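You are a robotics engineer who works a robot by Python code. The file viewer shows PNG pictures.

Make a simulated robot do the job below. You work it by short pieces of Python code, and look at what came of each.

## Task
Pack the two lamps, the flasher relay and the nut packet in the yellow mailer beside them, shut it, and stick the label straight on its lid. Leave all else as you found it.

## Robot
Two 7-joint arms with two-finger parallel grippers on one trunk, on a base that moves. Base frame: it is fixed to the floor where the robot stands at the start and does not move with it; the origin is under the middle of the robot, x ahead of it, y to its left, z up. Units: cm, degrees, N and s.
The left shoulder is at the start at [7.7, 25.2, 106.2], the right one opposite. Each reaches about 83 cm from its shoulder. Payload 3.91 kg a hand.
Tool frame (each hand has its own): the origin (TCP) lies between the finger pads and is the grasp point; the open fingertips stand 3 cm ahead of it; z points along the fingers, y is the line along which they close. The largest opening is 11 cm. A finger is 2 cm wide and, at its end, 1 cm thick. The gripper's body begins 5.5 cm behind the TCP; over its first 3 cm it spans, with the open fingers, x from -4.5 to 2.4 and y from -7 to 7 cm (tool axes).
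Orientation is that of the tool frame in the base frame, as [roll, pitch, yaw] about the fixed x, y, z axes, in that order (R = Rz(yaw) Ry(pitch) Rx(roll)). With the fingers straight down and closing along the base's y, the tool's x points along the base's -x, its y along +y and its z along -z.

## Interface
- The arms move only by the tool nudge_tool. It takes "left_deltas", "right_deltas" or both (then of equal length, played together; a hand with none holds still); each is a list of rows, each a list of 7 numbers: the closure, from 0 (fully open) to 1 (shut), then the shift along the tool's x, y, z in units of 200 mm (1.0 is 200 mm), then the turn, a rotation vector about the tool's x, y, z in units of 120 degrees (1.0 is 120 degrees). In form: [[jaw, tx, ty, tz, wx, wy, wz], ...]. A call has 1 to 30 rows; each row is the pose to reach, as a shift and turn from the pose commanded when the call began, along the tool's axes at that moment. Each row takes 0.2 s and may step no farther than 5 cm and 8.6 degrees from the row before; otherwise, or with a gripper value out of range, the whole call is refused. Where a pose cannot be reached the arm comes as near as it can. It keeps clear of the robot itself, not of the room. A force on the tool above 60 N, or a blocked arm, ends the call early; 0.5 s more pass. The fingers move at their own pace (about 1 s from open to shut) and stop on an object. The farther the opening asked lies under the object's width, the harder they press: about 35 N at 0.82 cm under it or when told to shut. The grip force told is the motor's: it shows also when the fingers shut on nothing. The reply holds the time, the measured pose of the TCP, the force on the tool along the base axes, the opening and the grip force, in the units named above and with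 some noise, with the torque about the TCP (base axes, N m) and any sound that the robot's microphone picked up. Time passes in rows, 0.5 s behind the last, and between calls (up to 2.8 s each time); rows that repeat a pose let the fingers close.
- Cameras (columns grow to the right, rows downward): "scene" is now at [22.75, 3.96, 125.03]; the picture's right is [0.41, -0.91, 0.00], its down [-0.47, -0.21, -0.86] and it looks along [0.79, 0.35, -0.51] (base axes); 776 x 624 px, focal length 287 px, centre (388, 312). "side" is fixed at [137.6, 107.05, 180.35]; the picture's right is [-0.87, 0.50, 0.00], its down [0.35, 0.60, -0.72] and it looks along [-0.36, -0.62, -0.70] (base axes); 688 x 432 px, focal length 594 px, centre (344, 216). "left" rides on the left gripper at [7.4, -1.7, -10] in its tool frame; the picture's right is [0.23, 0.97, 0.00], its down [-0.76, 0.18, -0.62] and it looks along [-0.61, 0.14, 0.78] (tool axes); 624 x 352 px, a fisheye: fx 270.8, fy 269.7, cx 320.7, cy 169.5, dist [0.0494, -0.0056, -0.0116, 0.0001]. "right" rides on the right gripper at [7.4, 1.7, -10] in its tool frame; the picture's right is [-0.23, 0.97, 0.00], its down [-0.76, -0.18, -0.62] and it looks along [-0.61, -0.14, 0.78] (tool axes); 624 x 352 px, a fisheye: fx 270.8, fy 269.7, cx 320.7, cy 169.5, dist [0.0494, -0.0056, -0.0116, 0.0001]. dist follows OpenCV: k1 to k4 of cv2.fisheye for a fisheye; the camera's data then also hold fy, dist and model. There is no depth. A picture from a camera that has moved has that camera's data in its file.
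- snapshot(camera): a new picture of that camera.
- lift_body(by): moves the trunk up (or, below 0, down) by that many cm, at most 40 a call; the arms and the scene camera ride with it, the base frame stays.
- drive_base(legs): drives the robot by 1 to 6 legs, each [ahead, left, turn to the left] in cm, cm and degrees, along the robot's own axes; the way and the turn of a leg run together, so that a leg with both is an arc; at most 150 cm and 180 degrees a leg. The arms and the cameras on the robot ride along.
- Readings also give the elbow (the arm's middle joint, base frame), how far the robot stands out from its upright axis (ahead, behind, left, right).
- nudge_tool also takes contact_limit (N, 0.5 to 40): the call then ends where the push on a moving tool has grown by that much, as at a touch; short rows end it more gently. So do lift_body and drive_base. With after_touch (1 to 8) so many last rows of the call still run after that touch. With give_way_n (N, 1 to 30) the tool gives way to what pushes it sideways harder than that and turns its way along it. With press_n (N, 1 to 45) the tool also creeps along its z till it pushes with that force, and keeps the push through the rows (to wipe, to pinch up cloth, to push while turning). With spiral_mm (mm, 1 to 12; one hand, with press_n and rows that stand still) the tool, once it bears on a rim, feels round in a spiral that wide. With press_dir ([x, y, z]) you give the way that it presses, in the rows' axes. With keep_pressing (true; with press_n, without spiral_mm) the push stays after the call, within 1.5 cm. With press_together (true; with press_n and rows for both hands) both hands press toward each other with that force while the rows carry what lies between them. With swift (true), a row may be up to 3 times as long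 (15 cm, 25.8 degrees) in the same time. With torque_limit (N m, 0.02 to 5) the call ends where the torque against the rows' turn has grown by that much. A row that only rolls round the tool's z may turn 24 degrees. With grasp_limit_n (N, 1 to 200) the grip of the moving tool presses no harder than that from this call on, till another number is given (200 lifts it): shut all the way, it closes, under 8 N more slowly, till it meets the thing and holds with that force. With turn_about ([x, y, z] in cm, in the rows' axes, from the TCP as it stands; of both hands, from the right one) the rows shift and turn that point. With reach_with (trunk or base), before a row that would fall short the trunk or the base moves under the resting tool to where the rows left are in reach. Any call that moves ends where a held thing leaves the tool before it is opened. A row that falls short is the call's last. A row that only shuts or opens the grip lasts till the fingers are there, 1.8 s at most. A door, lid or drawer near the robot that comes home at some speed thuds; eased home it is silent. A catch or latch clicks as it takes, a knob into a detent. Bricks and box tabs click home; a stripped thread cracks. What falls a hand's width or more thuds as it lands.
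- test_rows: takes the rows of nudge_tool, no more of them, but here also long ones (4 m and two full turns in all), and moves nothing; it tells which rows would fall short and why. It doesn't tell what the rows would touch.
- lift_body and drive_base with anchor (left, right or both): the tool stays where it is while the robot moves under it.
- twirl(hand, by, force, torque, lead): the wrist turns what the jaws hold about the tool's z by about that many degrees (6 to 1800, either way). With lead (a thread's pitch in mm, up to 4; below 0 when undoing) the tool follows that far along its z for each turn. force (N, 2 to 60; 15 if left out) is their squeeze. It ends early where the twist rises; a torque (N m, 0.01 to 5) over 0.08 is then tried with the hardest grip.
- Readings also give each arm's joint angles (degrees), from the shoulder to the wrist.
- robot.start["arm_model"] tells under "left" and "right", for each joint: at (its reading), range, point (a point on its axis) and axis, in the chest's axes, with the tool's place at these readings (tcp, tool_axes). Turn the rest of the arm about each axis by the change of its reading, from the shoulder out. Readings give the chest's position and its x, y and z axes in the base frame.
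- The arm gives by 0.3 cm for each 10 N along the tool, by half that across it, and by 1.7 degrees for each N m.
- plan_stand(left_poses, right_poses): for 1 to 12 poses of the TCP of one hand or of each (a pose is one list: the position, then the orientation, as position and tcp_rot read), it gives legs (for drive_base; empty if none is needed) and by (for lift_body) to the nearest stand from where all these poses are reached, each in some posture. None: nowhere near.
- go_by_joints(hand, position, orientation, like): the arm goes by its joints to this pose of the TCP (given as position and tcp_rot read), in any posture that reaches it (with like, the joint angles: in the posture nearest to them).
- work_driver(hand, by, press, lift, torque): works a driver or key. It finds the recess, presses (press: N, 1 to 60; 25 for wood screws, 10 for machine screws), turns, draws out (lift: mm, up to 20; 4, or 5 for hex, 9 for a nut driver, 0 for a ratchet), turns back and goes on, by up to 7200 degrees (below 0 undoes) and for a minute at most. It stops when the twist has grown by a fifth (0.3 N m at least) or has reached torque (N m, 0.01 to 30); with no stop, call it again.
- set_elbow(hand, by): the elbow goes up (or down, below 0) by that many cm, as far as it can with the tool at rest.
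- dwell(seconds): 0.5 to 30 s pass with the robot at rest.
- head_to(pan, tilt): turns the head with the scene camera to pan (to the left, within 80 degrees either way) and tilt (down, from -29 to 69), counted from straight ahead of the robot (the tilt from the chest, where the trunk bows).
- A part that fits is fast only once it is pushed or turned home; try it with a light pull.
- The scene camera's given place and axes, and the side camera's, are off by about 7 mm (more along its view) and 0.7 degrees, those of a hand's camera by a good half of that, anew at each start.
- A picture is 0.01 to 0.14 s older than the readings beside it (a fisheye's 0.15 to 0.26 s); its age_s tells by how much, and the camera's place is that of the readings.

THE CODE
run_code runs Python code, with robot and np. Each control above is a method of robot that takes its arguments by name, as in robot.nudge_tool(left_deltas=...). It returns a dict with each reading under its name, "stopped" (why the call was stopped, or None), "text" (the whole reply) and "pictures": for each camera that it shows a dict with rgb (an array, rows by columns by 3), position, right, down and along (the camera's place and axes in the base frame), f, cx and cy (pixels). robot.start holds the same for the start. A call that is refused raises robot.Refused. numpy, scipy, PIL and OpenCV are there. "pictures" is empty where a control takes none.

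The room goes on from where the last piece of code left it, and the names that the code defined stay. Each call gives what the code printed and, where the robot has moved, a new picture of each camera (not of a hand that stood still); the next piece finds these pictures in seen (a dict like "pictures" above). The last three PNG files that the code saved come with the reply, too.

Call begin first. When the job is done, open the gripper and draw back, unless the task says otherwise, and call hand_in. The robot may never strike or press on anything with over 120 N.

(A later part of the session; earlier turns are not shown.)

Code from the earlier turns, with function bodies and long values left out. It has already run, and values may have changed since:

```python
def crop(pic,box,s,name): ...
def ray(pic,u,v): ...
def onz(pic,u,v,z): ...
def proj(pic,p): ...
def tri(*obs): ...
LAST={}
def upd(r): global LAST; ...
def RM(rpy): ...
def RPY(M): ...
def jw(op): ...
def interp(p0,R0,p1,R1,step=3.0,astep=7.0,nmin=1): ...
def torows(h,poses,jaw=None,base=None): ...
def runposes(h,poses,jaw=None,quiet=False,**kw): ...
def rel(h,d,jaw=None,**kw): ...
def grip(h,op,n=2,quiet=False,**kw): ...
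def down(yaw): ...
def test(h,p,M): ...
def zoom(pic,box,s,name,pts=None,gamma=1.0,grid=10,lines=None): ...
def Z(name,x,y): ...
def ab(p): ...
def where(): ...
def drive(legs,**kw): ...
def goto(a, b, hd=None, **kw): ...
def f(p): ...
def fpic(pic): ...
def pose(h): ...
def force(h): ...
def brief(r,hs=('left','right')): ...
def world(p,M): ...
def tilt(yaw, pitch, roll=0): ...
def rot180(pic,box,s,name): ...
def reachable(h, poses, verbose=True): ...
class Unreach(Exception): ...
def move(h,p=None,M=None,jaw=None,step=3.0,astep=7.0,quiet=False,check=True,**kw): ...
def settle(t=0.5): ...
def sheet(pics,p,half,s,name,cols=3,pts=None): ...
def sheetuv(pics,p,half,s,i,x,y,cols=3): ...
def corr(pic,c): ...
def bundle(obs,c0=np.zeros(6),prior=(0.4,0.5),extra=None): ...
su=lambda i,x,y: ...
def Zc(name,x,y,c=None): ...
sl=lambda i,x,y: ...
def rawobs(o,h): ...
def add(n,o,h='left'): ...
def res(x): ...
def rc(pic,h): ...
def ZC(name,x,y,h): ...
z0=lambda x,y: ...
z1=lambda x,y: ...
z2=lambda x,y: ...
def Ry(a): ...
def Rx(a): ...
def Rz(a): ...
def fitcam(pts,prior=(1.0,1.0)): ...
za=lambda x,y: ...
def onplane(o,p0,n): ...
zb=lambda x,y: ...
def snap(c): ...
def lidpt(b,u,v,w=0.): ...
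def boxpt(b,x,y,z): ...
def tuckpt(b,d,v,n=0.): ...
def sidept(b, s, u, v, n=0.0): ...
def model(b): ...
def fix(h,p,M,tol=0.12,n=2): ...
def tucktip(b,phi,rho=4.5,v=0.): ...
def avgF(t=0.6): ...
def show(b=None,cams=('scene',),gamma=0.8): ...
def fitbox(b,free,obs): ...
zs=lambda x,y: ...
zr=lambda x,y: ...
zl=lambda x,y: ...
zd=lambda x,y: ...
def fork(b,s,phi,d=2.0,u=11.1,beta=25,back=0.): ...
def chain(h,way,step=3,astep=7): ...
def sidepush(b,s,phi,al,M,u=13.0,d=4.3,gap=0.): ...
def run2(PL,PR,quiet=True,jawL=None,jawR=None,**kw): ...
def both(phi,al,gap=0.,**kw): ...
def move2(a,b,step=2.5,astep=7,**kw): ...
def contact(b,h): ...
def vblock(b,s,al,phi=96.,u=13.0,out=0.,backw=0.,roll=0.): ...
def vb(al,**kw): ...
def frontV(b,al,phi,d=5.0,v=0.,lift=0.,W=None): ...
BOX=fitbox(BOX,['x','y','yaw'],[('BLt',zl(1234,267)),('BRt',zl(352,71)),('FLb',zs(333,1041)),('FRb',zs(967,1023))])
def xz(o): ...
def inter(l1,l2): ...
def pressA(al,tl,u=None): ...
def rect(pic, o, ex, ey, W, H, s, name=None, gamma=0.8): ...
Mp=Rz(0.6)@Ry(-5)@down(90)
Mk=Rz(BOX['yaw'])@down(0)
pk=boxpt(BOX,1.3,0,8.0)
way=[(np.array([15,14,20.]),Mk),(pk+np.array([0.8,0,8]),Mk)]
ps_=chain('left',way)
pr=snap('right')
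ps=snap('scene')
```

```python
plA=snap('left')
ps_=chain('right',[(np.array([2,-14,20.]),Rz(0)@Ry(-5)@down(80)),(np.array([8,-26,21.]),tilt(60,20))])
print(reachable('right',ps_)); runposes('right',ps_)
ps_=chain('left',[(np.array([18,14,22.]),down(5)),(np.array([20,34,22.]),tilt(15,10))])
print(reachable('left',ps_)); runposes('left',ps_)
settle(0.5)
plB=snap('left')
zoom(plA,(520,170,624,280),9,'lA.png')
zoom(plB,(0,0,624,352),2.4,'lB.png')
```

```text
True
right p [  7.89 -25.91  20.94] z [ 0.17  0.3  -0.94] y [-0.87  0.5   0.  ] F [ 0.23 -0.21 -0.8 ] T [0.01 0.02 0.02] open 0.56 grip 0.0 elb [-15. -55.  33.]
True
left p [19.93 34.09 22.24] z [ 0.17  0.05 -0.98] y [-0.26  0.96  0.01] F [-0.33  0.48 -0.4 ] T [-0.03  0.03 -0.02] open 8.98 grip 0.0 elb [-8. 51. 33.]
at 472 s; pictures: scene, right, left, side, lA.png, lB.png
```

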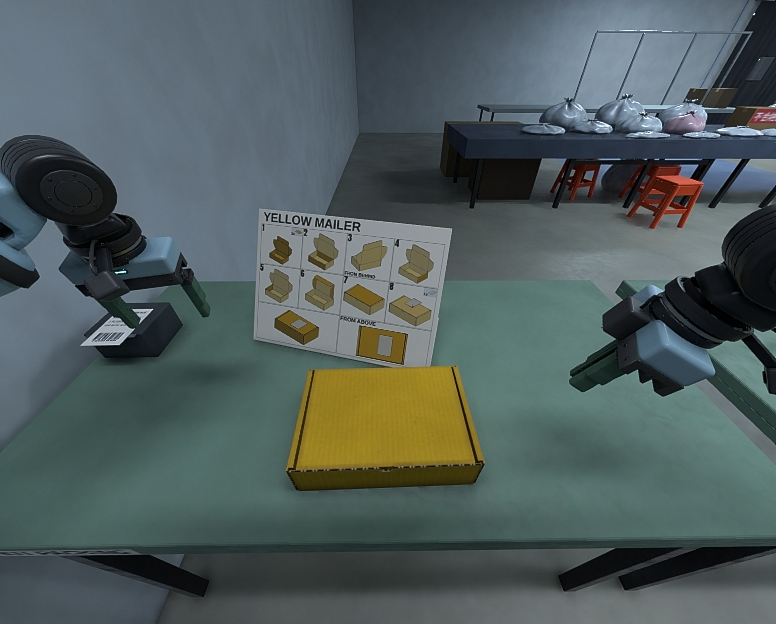

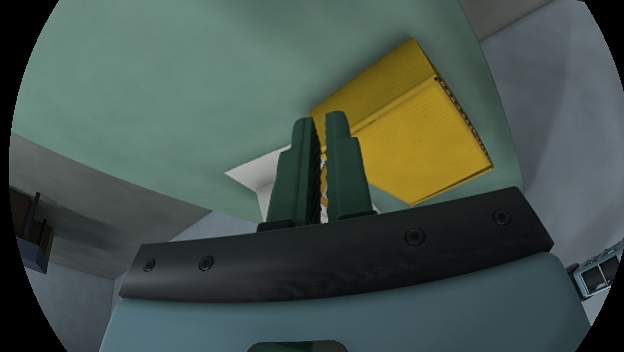

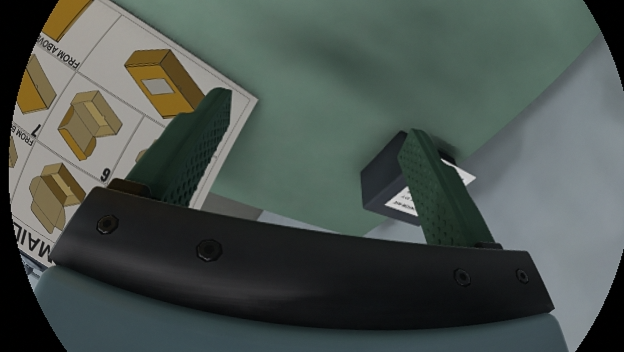

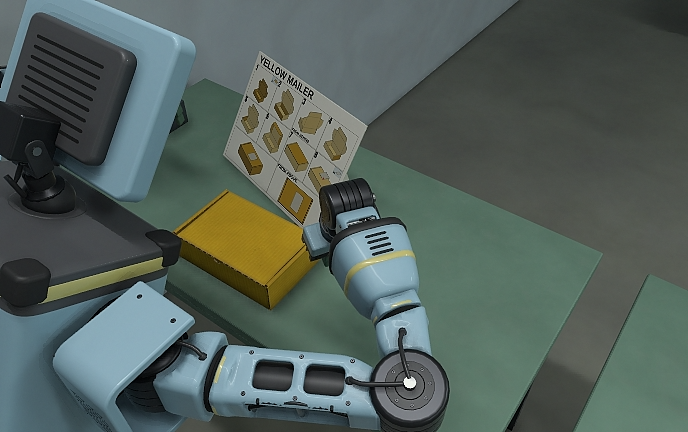

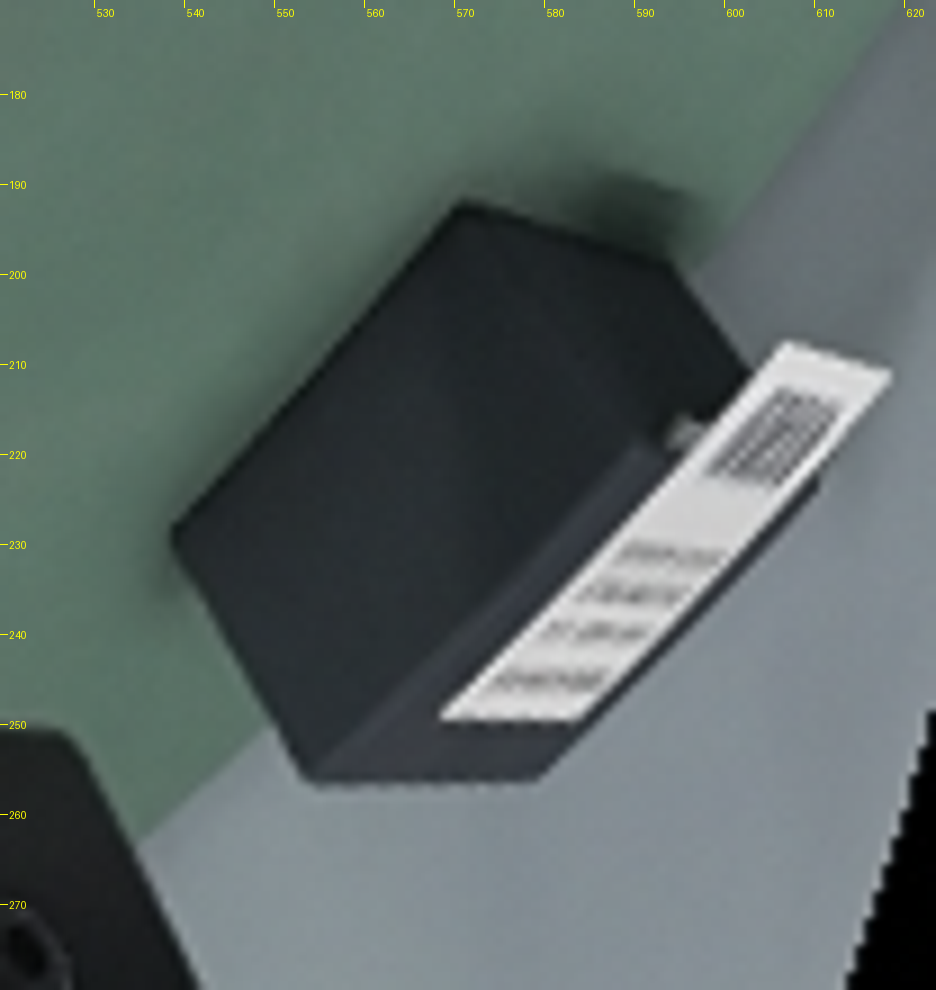

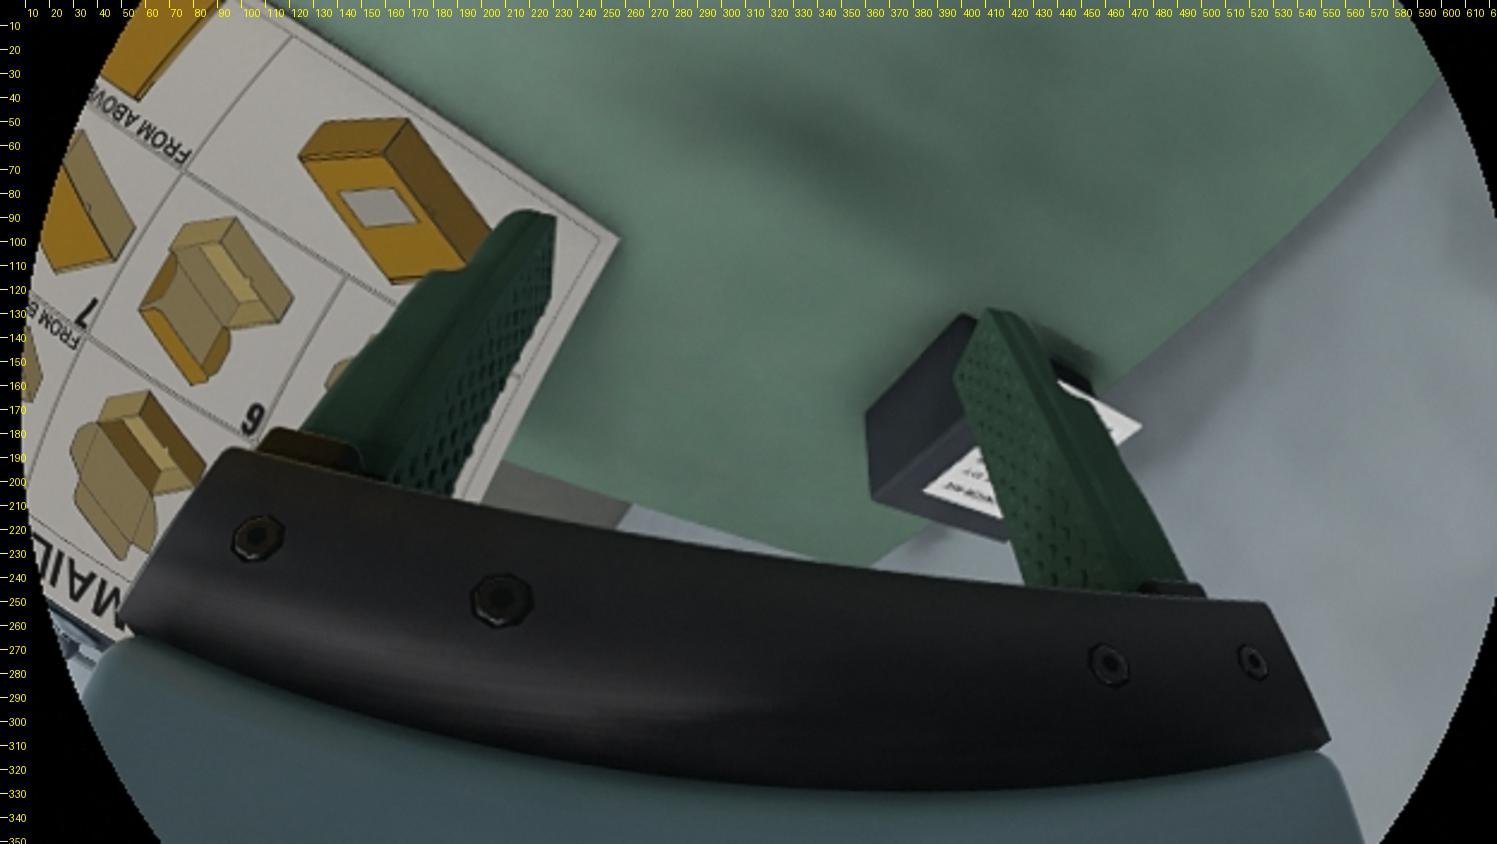

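```python
psA=snap('scene'); zoom(psA,(70,285,200,370),10,'sA.png')
print('near-left', tri(Z('lA.png',893,375),Z('lB.png',1141,426)))
print('far-right', tri(Z('lA.png',438,718),Z('lB.png',923,491)))
ps_=chain('left',[(np.array([26,44,20.]),tilt(25,5))])
print(reachable('left',ps_)); runposes('left',ps_)
settle(0.5)
plC=snap('left')
zoom(plC,(220,40,480,260),5,'lC.png')
```

```text
near-left (array([25.74, 60.26,  7.98]), [0.01, 0.01])
far-right (array([37.25, 53.23,  7.84]), [0.07, 0.07])
True
left p [25.87 43.92 19.81] z [ 0.08  0.03 -1.  ] y [-0.41  0.91 -0.01] F [-0.76  1.22 -0.3 ] T [0.   0.01 0.01] open 8.98 grip 0.2 elb [-6. 48. 33.]
at 474 s; pictures: scene, left, side, sA.png, lC.png
```

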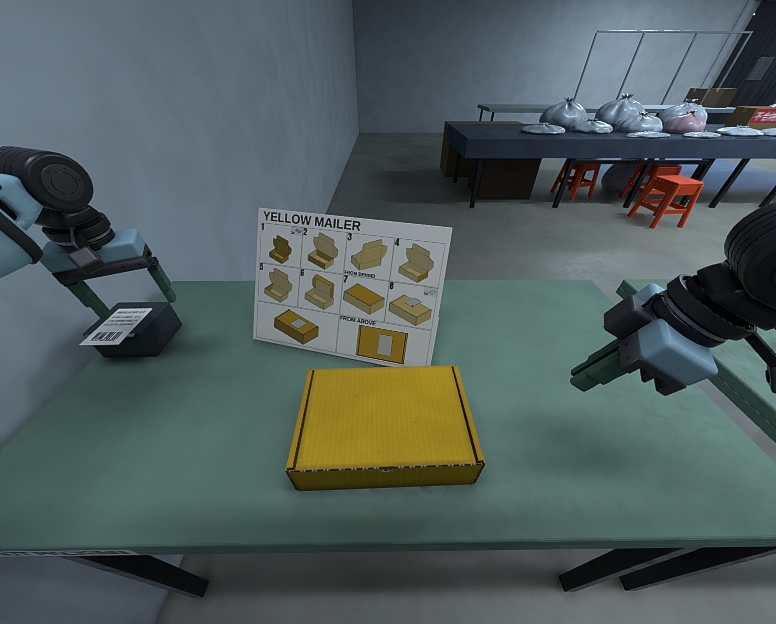

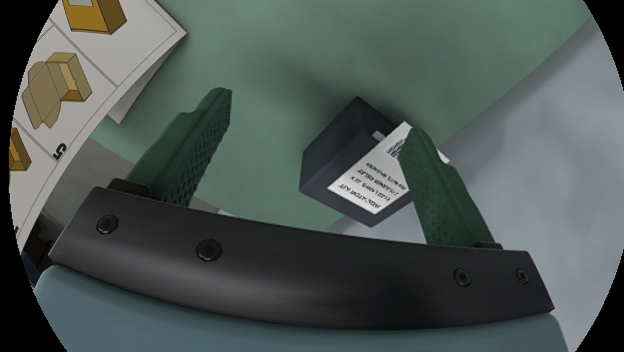

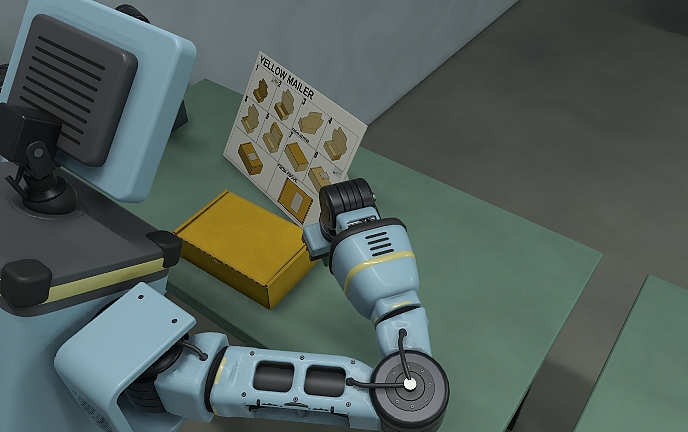

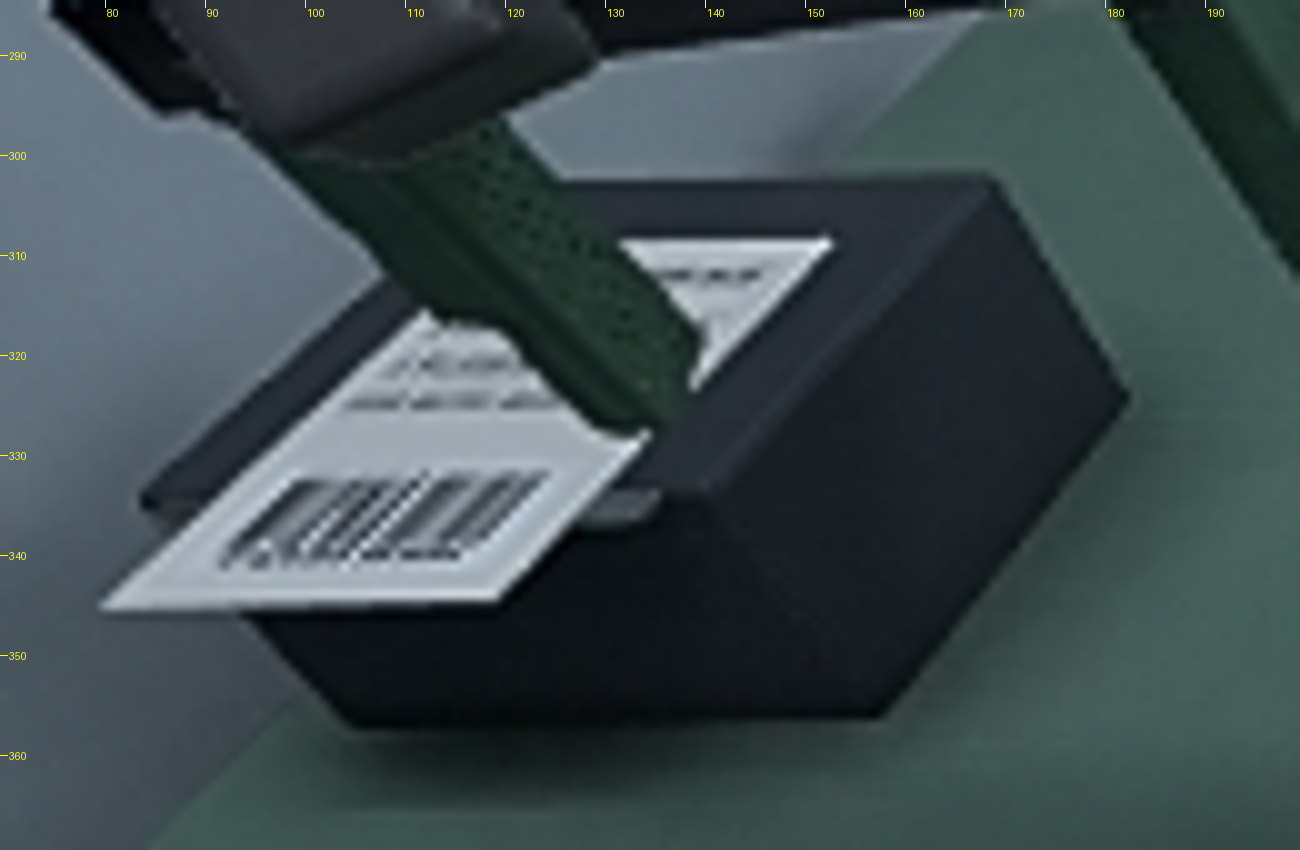

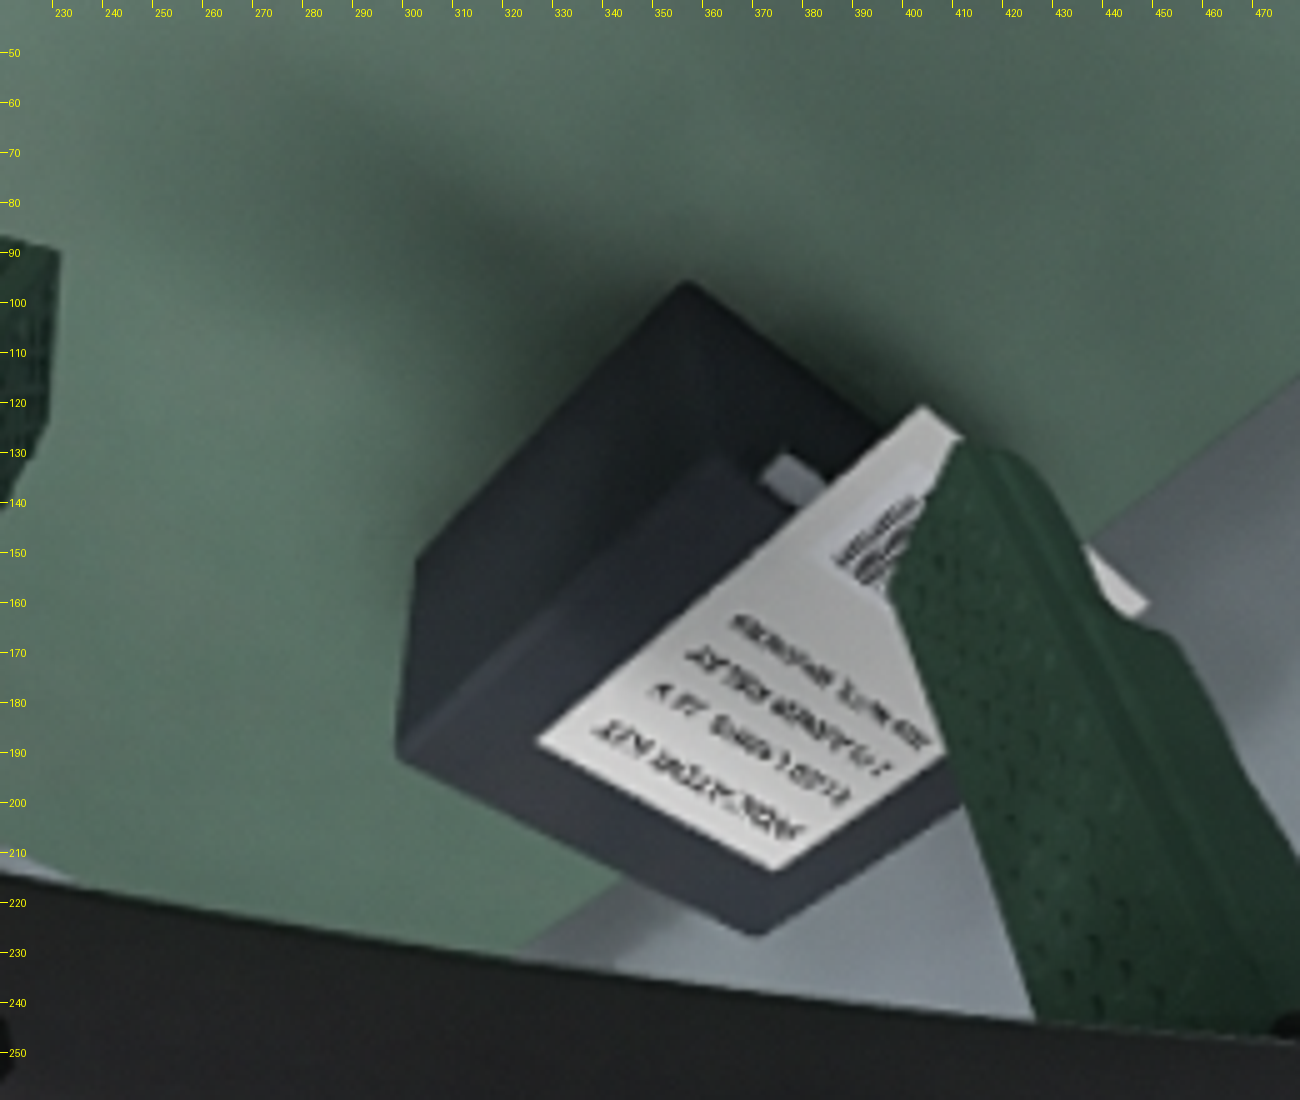

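```python
psB=snap('scene'); zoom(psB,(70,285,200,370),10,'sB.png')
NL=tri(Z('lA.png',893,375),Z('lB.png',1141,426),Z('lC.png',1150,603),Z('sA.png',97,608))
NR=tri(Z('lA.png',787,340),Z('lC.png',923,403),Z('sA.png',497,601))
FR=tri(Z('lA.png',438,718),Z('lB.png',923,491),Z('lC.png',535,741),Z('sA.png',835,238))
FL=tri(Z('lA.png',582,720),Z('lC.png',775,872))
for n,v in dict(NL=NL,NR=NR,FR=FR,FL=FL).items(): print(n,v)
print('disp near-right top',tri(Z('lA.png',640,440),Z('lC.png',708,455),Z('sA.png',710,492)))
print('disp far-right top',tri(Z('lA.png',305,783),Z('lC.png',393,755),Z('sA.png',992,175)))
print('disp far-left top',tri(Z('lA.png',540,783),Z('lC.png',757,940)))
print('disp near-right bottom',tri(Z('lA.png',465,198),Z('lC.png',688,278),Z('sA.png',885,718)))
print('lip',tri(Z('lC.png',758,478),Z('sA.png',662,488)),tri(Z('lC.png',787,452),Z('sA.png',645,520)))
print('bench left edge',onz(*Z('lC.png',1100,530),0),onz(*Z('lC.png',1290,380),0))
```

```text
NL (array([25.78, 60.56,  7.77]), [0.12, 0.07, 0.1, 0.21])
NR (array([25.87, 52.97,  7.72]), [0.12, 0.1, 0.2])
FR (array([37.25, 53.18,  7.77]), [0.13, 0.07, 0.06, 0.22])
FL (array([37.01, 60.64,  8.06]), [0.0, 0.0])
disp near-right top (array([29.31, 51.02,  7.41]), [0.1, 0.13, 0.16])
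disp far-right top (array([39.99, 51.23,  7.43]), [0.12, 0.05, 0.15])
disp far-left top (array([39.53, 62.64,  7.91]), [0.03, 0.03])
disp near-right bottom (array([29.26, 51.08,  0.33]), [0.13, 0.1, 0.21])
lip (array([29.36, 52.2 ,  7.21]), [0.1, 0.1]) (array([28.71, 52.34,  6.9 ]), [0.13, 0.13])
bench left edge [27.38 65.25  0.  ] [20.71 65.23  0.  ]
at 474 s; pictures: sB.png
```

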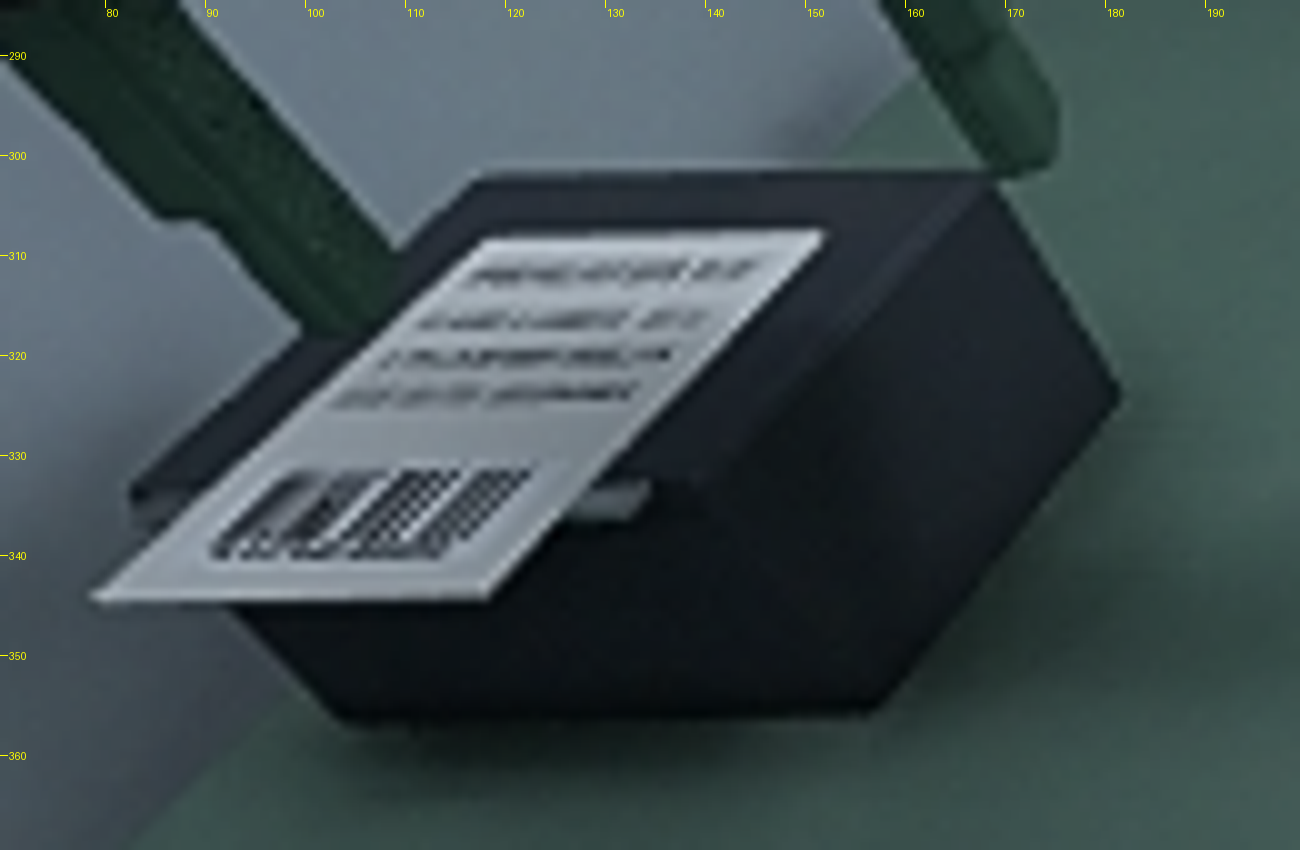

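```python
def level(yaw,th,side):
    z=np.array([np.cos(np.radians(th)),0,-np.sin(np.radians(th))]); x=np.array([0,side,0.]); y=np.cross(z,x)
    return Rz(yaw)@np.column_stack([x,y,z])
am=robot.start['arm_model']['left']
print({k:v for k,v in am.items() if k!='joints'} if isinstance(am,dict) else am)
print([ (j['range']) for j in am['joints']] if 'joints' in am else '')
print(LAST['text'])
for side in (-1,1):
    for nm,p,th in (('pre',np.array([18,50,16.]),15),('pick',np.array([24.8,56.8,7.7]),6),('place',np.array([4.2,-1.5,9.5]),12)):
        print(side,nm,test('left',p,level(1,th,side)))
```

```text
{'at': [79.06, 73.75, -25.22, 115.96, 89.63, -115.17, 35.66], 'range': [[-66.0, 170.0], [-23.0, 147.0], [-147.0, 147.0], [2.0, 144.0], [-164.0, 164.0], [-115.0, 115.0], [-172.0, 172.0]], 'point': [[2.0, 18.2, 0.0], [2.0, 25.2, 0.0], [4.74, 34.78, -0.53], [12.86, 56.79, 0.66], [18.24, 54.04, 8.98], [26.5, 43.02, 24.69], [29.43, 43.02, 20.04]], 'axis': [[0.0, -1.0, 0.0], [0.1897, 0.0, 0.9818], [-0.2748, -0.96, 0.0531], [0.7719, -0.2532, -0.5831], [-0.3951, 0.5275, -0.7521], [-0.493, -0.8126, -0.3109], [-0.5336, 0.0001, 0.8458]], 'slides': [False, False, False, False, False, False, False], 'tcp': [36.63, 43.02, 8.62], 'tool_axes': [[-0.8458, -0.0002, -0.5336], [-0.0001, 1.0, -0.0002], [0.5336, -0.0001, -0.8458]]}

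t: 474.2
left_position: [116.13, -28.74, 99.84]
left_tcp_rot: [-179.5, 4.6, 49.5]
left_contact_force: [-0.5, 1.4, -0.1]
left_mean force: [0.57, 0.16, -0.04]
left_wrist_torque: [-0.02, -0.01, 0.0]
left_opening: 8.98
left_grip_force: 0.0
left_joint angles: [120.0, 50.1, -79.3, 65.5, 83.2, -97.4, 40.1]
left_elbow: [146.67, -19.87, 112.83]
right_position: [103.89, 42.38, 100.97]
right_tcp_rot: [179.7, 19.8, 84.2]
right_contact_force: [0.2, 0.5, -0.2]
right_mean force: [-0.09, -0.16, 0.55]
right_wrist_torque: [0.0, -0.02, -0.01]
right_opening: 0.56
right_grip_force: 0.0
right_joint angles: [119.6, 67.6, -77.9, 123.8, 99.2, -80.9, -3.2]
right_elbow: [112.23, 78.07, 112.83]
trunk travel left (down, up): [-38.4, 13.0]
robot x, y, heading: [154.36, 36.87, -156.0]
stands out: [66.0, 29.7, 55.7, 61.9]
chest position: [149.86, 34.8, 112.74]
chest axes: [[-0.8038, -0.3572, -0.4757], [0.4061, -0.9139, 0.0], [-0.4347, -0.1931, 0.8796]]
head pan, tilt: [0.0, 39.9]
every row is in reach
-1 pre None
every row is in reach
-1 pick None
every row is in reach
-1 place None
every row is in reach
1 pre None
every row is in reach
1 pick None
left hand would fall short: row 1 (row 1: the arm would meet the robot's body; short by 2.7 cm and 7.0 degrees; another posture of the arm reaches the last pose; with reach_with the robot looks for a place from which the rows are in reach)
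1 place None
at 474 s; pictures: scene, side
```

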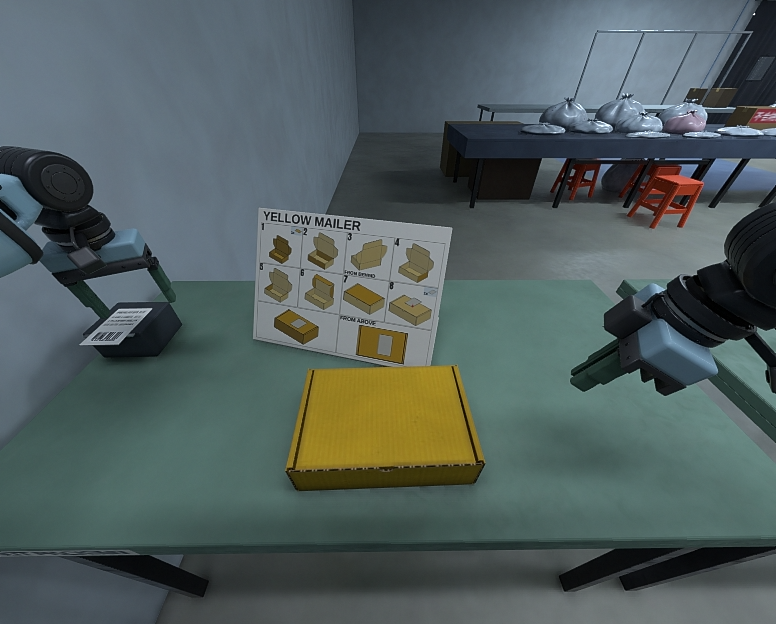

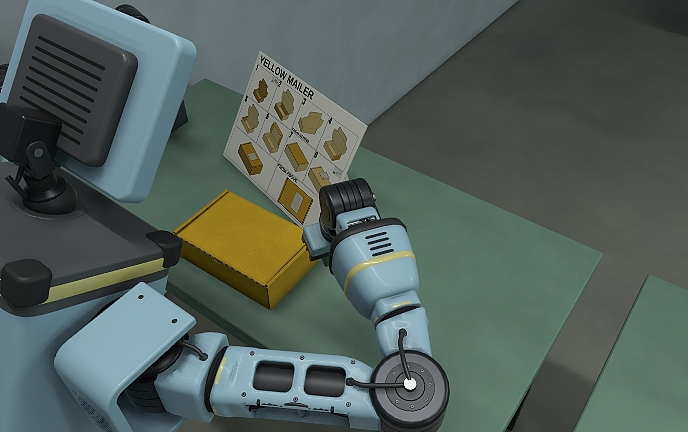

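```python
ps_=chain('left',[(np.array([20,38,22.]),tilt(10,25)),(np.array([19,42,21.]),level(1,20,-1))])
print(len(ps_),reachable('left',ps_))
for i in range(0,len(ps_),7):
    runposes('left',ps_[i:i+7],jaw=jw(3.0))
    print(LAST['left_joint angles'] if 'left_joint angles' in LAST else '')
robot_r=robot.head_to(pan=35,tilt=40); upd(robot_r)
```

```text
18 True
left p [19.68 38.83 21.76] z [ 0.55 -0.04 -0.83] y [-0.34  0.9  -0.27] F [ 0.38 -0.61 -0.3 ] T [ 0.    0.01 -0.01] open 3.99 grip 0.5 elb [-16.  56.  32.]
[115.2, 72.7, -75.7, 110.5, 74.0, -73.1, 64.3]
left p [19.34 40.91 21.38] z [ 0.84 -0.09 -0.53] y [-0.47  0.39 -0.8 ] F [ 0.6  -0.38  0.  ] T [-0.01  0.04 -0.02] open 3.02 grip 0.0 elb [-23.  58.  31.]
[103.1, 85.3, -74.2, 120.8, 52.0, -43.8, 116.3]
left p [18.93 41.87 20.83] z [ 0.94  0.02 -0.34] y [-0.34 -0.   -0.94] F [-0.78 -0.52  0.4 ] T [ 0.01 -0.02 -0.01] open 3.02 grip 0.1 elb [-25.  58.  31.]
[95.6, 87.6, -74.9, 125.5, 19.0, -41.0, 164.9]
at 481 s; pictures: scene, left, side
```

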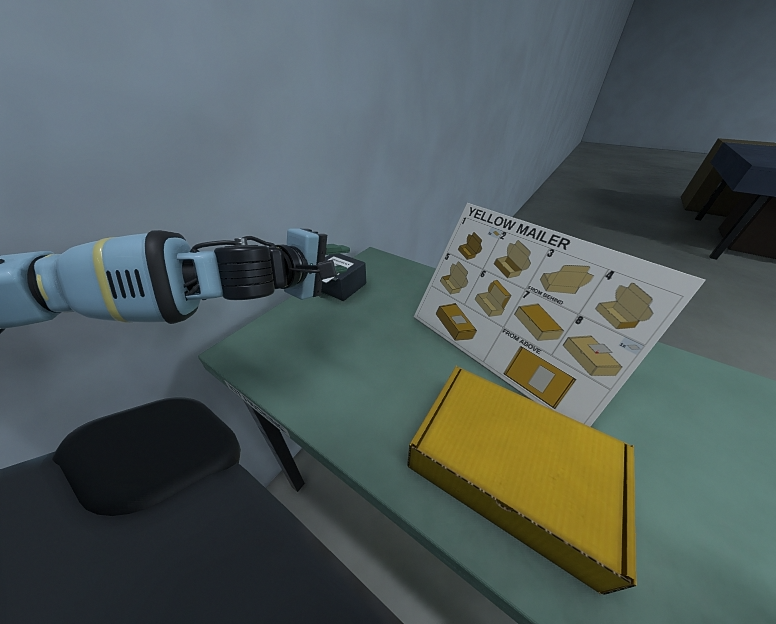

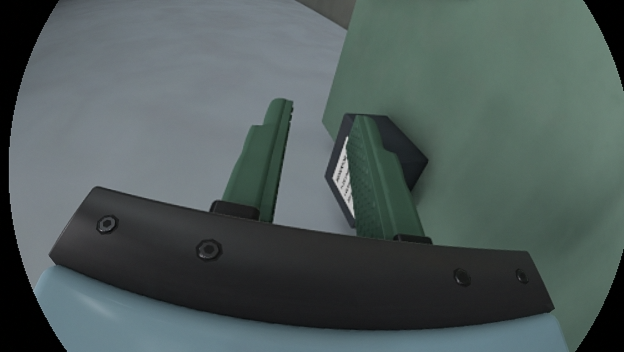

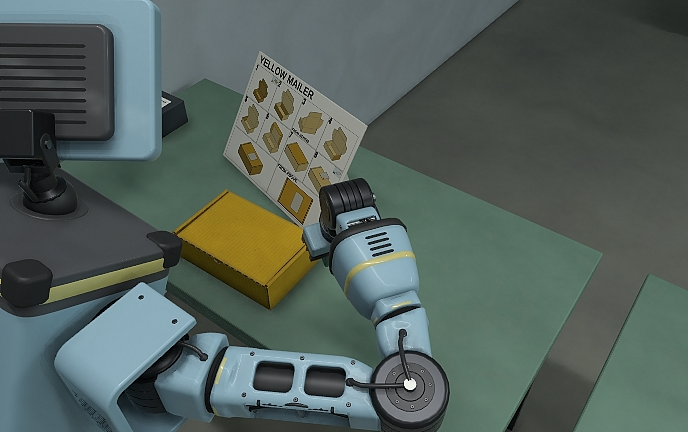

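```python
ML=level(1,7,-1)
ps_=chain('left',[(np.array([18,55,14.]),level(1,12,-1))])
print(len(ps_),reachable('left',ps_))
runposes('left',ps_); print(LAST['left_joint angles'])
move('left',np.array([19,56.8,10.0]),ML,contact_limit=5); print(LAST['left_joint angles'])
settle(0.5)
plD=snap('left'); zoom(plD,(200,0,480,250),4,'lD.png')
ps=snap('scene'); zoom(ps,(60,170,420,380),4,'sD.png',gamma=0.7)
```

```text
5 True
left p [17.97 55.24 13.96] z [ 0.98  0.01 -0.21] y [-0.21 -0.01 -0.98] F [-0.09  0.04  0.3 ] T [ 0.    0.   -0.01] open 3.02 grip 0.0 elb [-32.  56.  20.]
[4.0, 66.8, 18.6, 105.4, 31.3, -13.7, 127.6]
left p [18.93 56.62 10.09] z [ 0.99  0.02 -0.13] y [-0.13 -0.   -0.99] F [0.68 0.79 0.4 ] T [-0.    0.01  0.02] open 3.02 grip 0.0 elb [-31.  54.  16.]
[12.6, 60.3, 10.1, 96.9, 27.1, -4.7, 123.8]
at 487 s; pictures: scene, left, side, lD.png, sD.png
```

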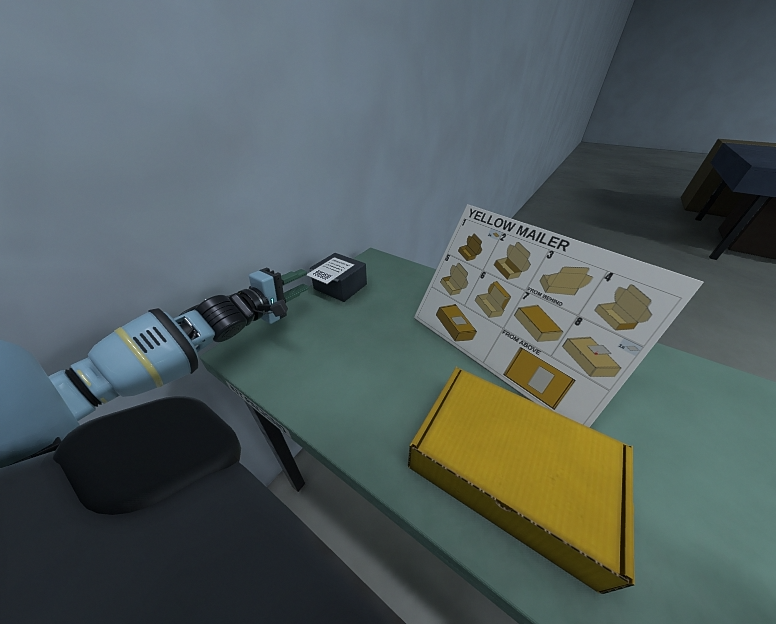

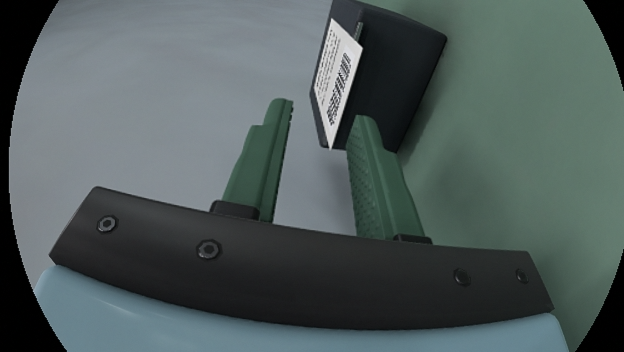

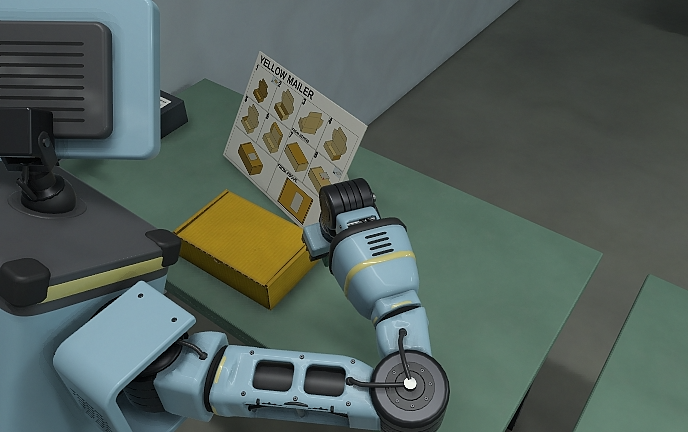

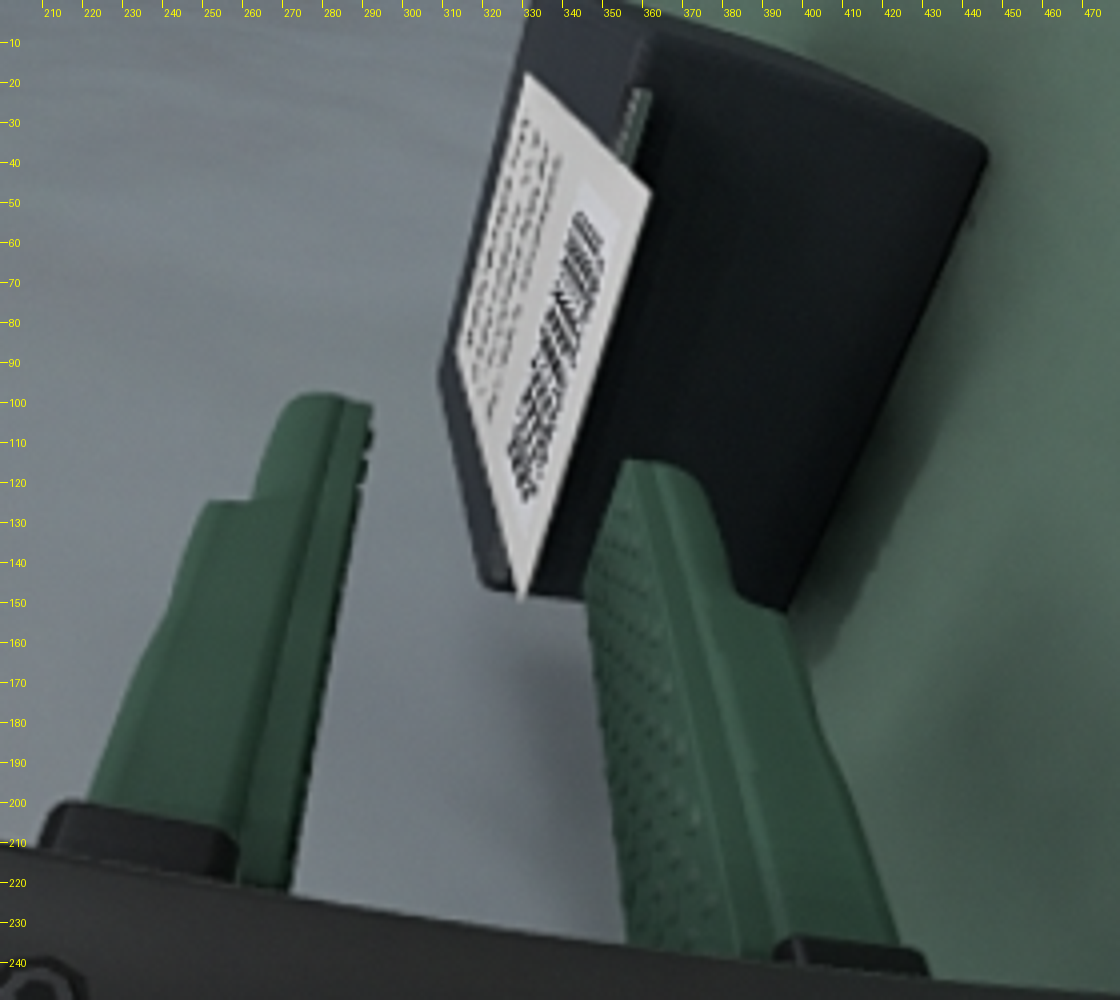

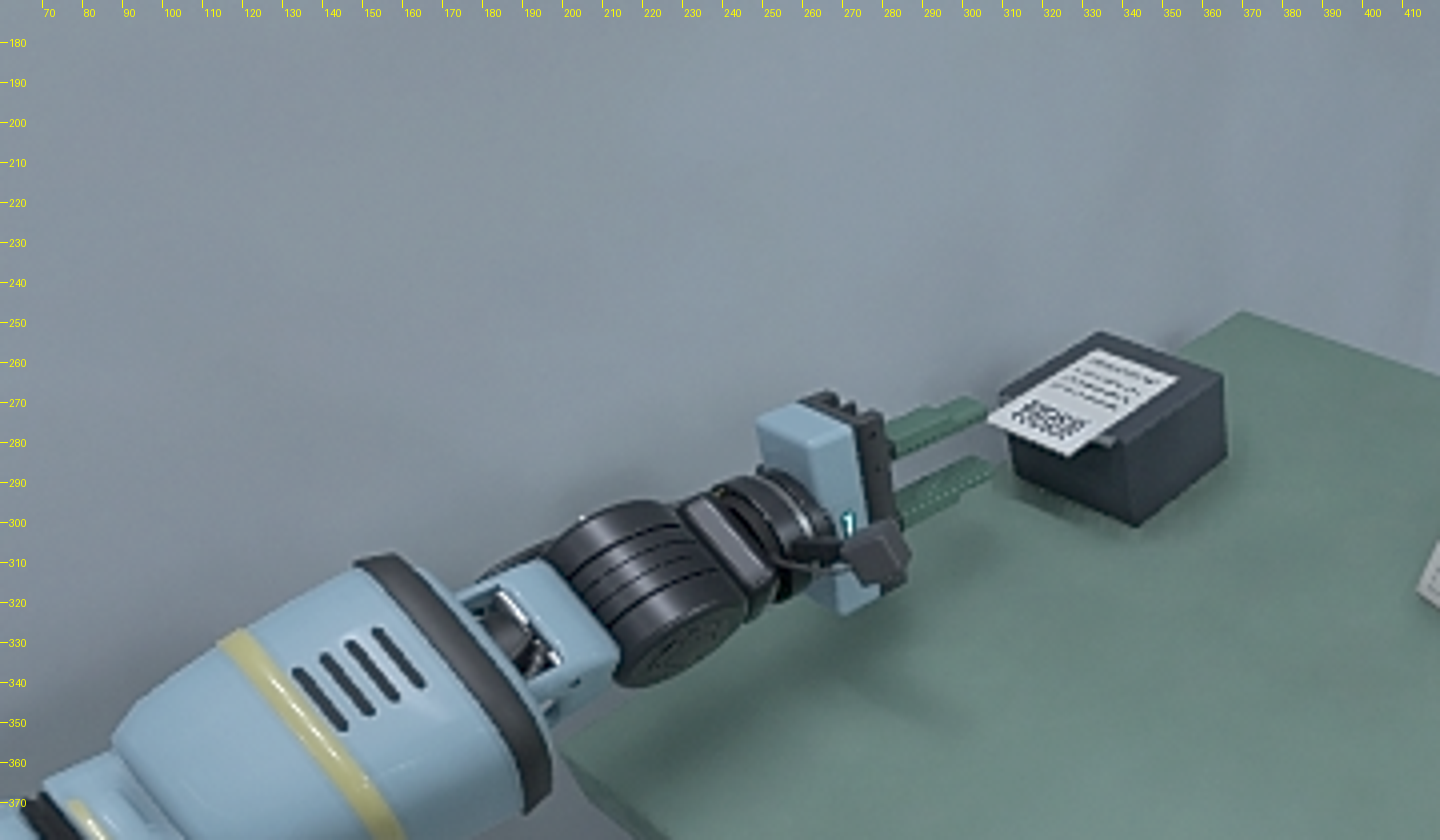

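```python
NR=tri(Z('lD.png',654,193),Z('lC.png',923,403),Z('lA.png',787,340))
NL=tri(Z('lD.png',521,602),Z('lC.png',1150,603),Z('lA.png',893,375))
FR=tri(Z('lD.png',526,71),Z('lC.png',535,741),Z('lA.png',438,718))
FL=tri(Z('lD.png',455,352),Z('lC.png',775,872),Z('lA.png',582,720))
for n,v in dict(NL=NL,NR=NR,FR=FR,FL=FL).items(): print(n,v)
move('left',np.array([21,56.8,8.1]),level(0.7,5,-1),contact_limit=4)
fix('left',np.array([21,56.8,8.1]),level(0.7,5,-1),0.1)
settle(0.5)
plE=snap('left'); zoom(plE,(200,0,480,250),4,'lE.png')
ps=snap('scene'); zoom(ps,(180,220,400,380),6,'sD.png',gamma=0.7)
print(pose('left'))
```

```text
NL (array([25.84, 60.95,  7.66]), [0.06, 0.09, 0.1])
NR (array([25.92, 53.26,  7.61]), [0.08, 0.09, 0.12])
FR (array([37.4 , 53.44,  7.69]), [0.08, 0.11, 0.12])
FL (array([37.23, 61.12,  7.76]), [0.11, 0.14, 0.15])
left p [21.05 56.87  8.2 ] z [ 1.    0.01 -0.09] y [-0.09  0.   -1.  ] F [ 0.26  0.32 -0.5 ] T [ 0.02 -0.01 -0.01] open 3.02 grip 0.0 elb [-28.  53.  15.]
(array([21.18, 56.89,  7.96]), array([[ 0.01, -0.09,  1.  ],
       [-1.  ,  0.  ,  0.01],
       [-0.  , -1.  , -0.09]]))
at 490 s; pictures: scene, left, side, lE.png, sD.png
```

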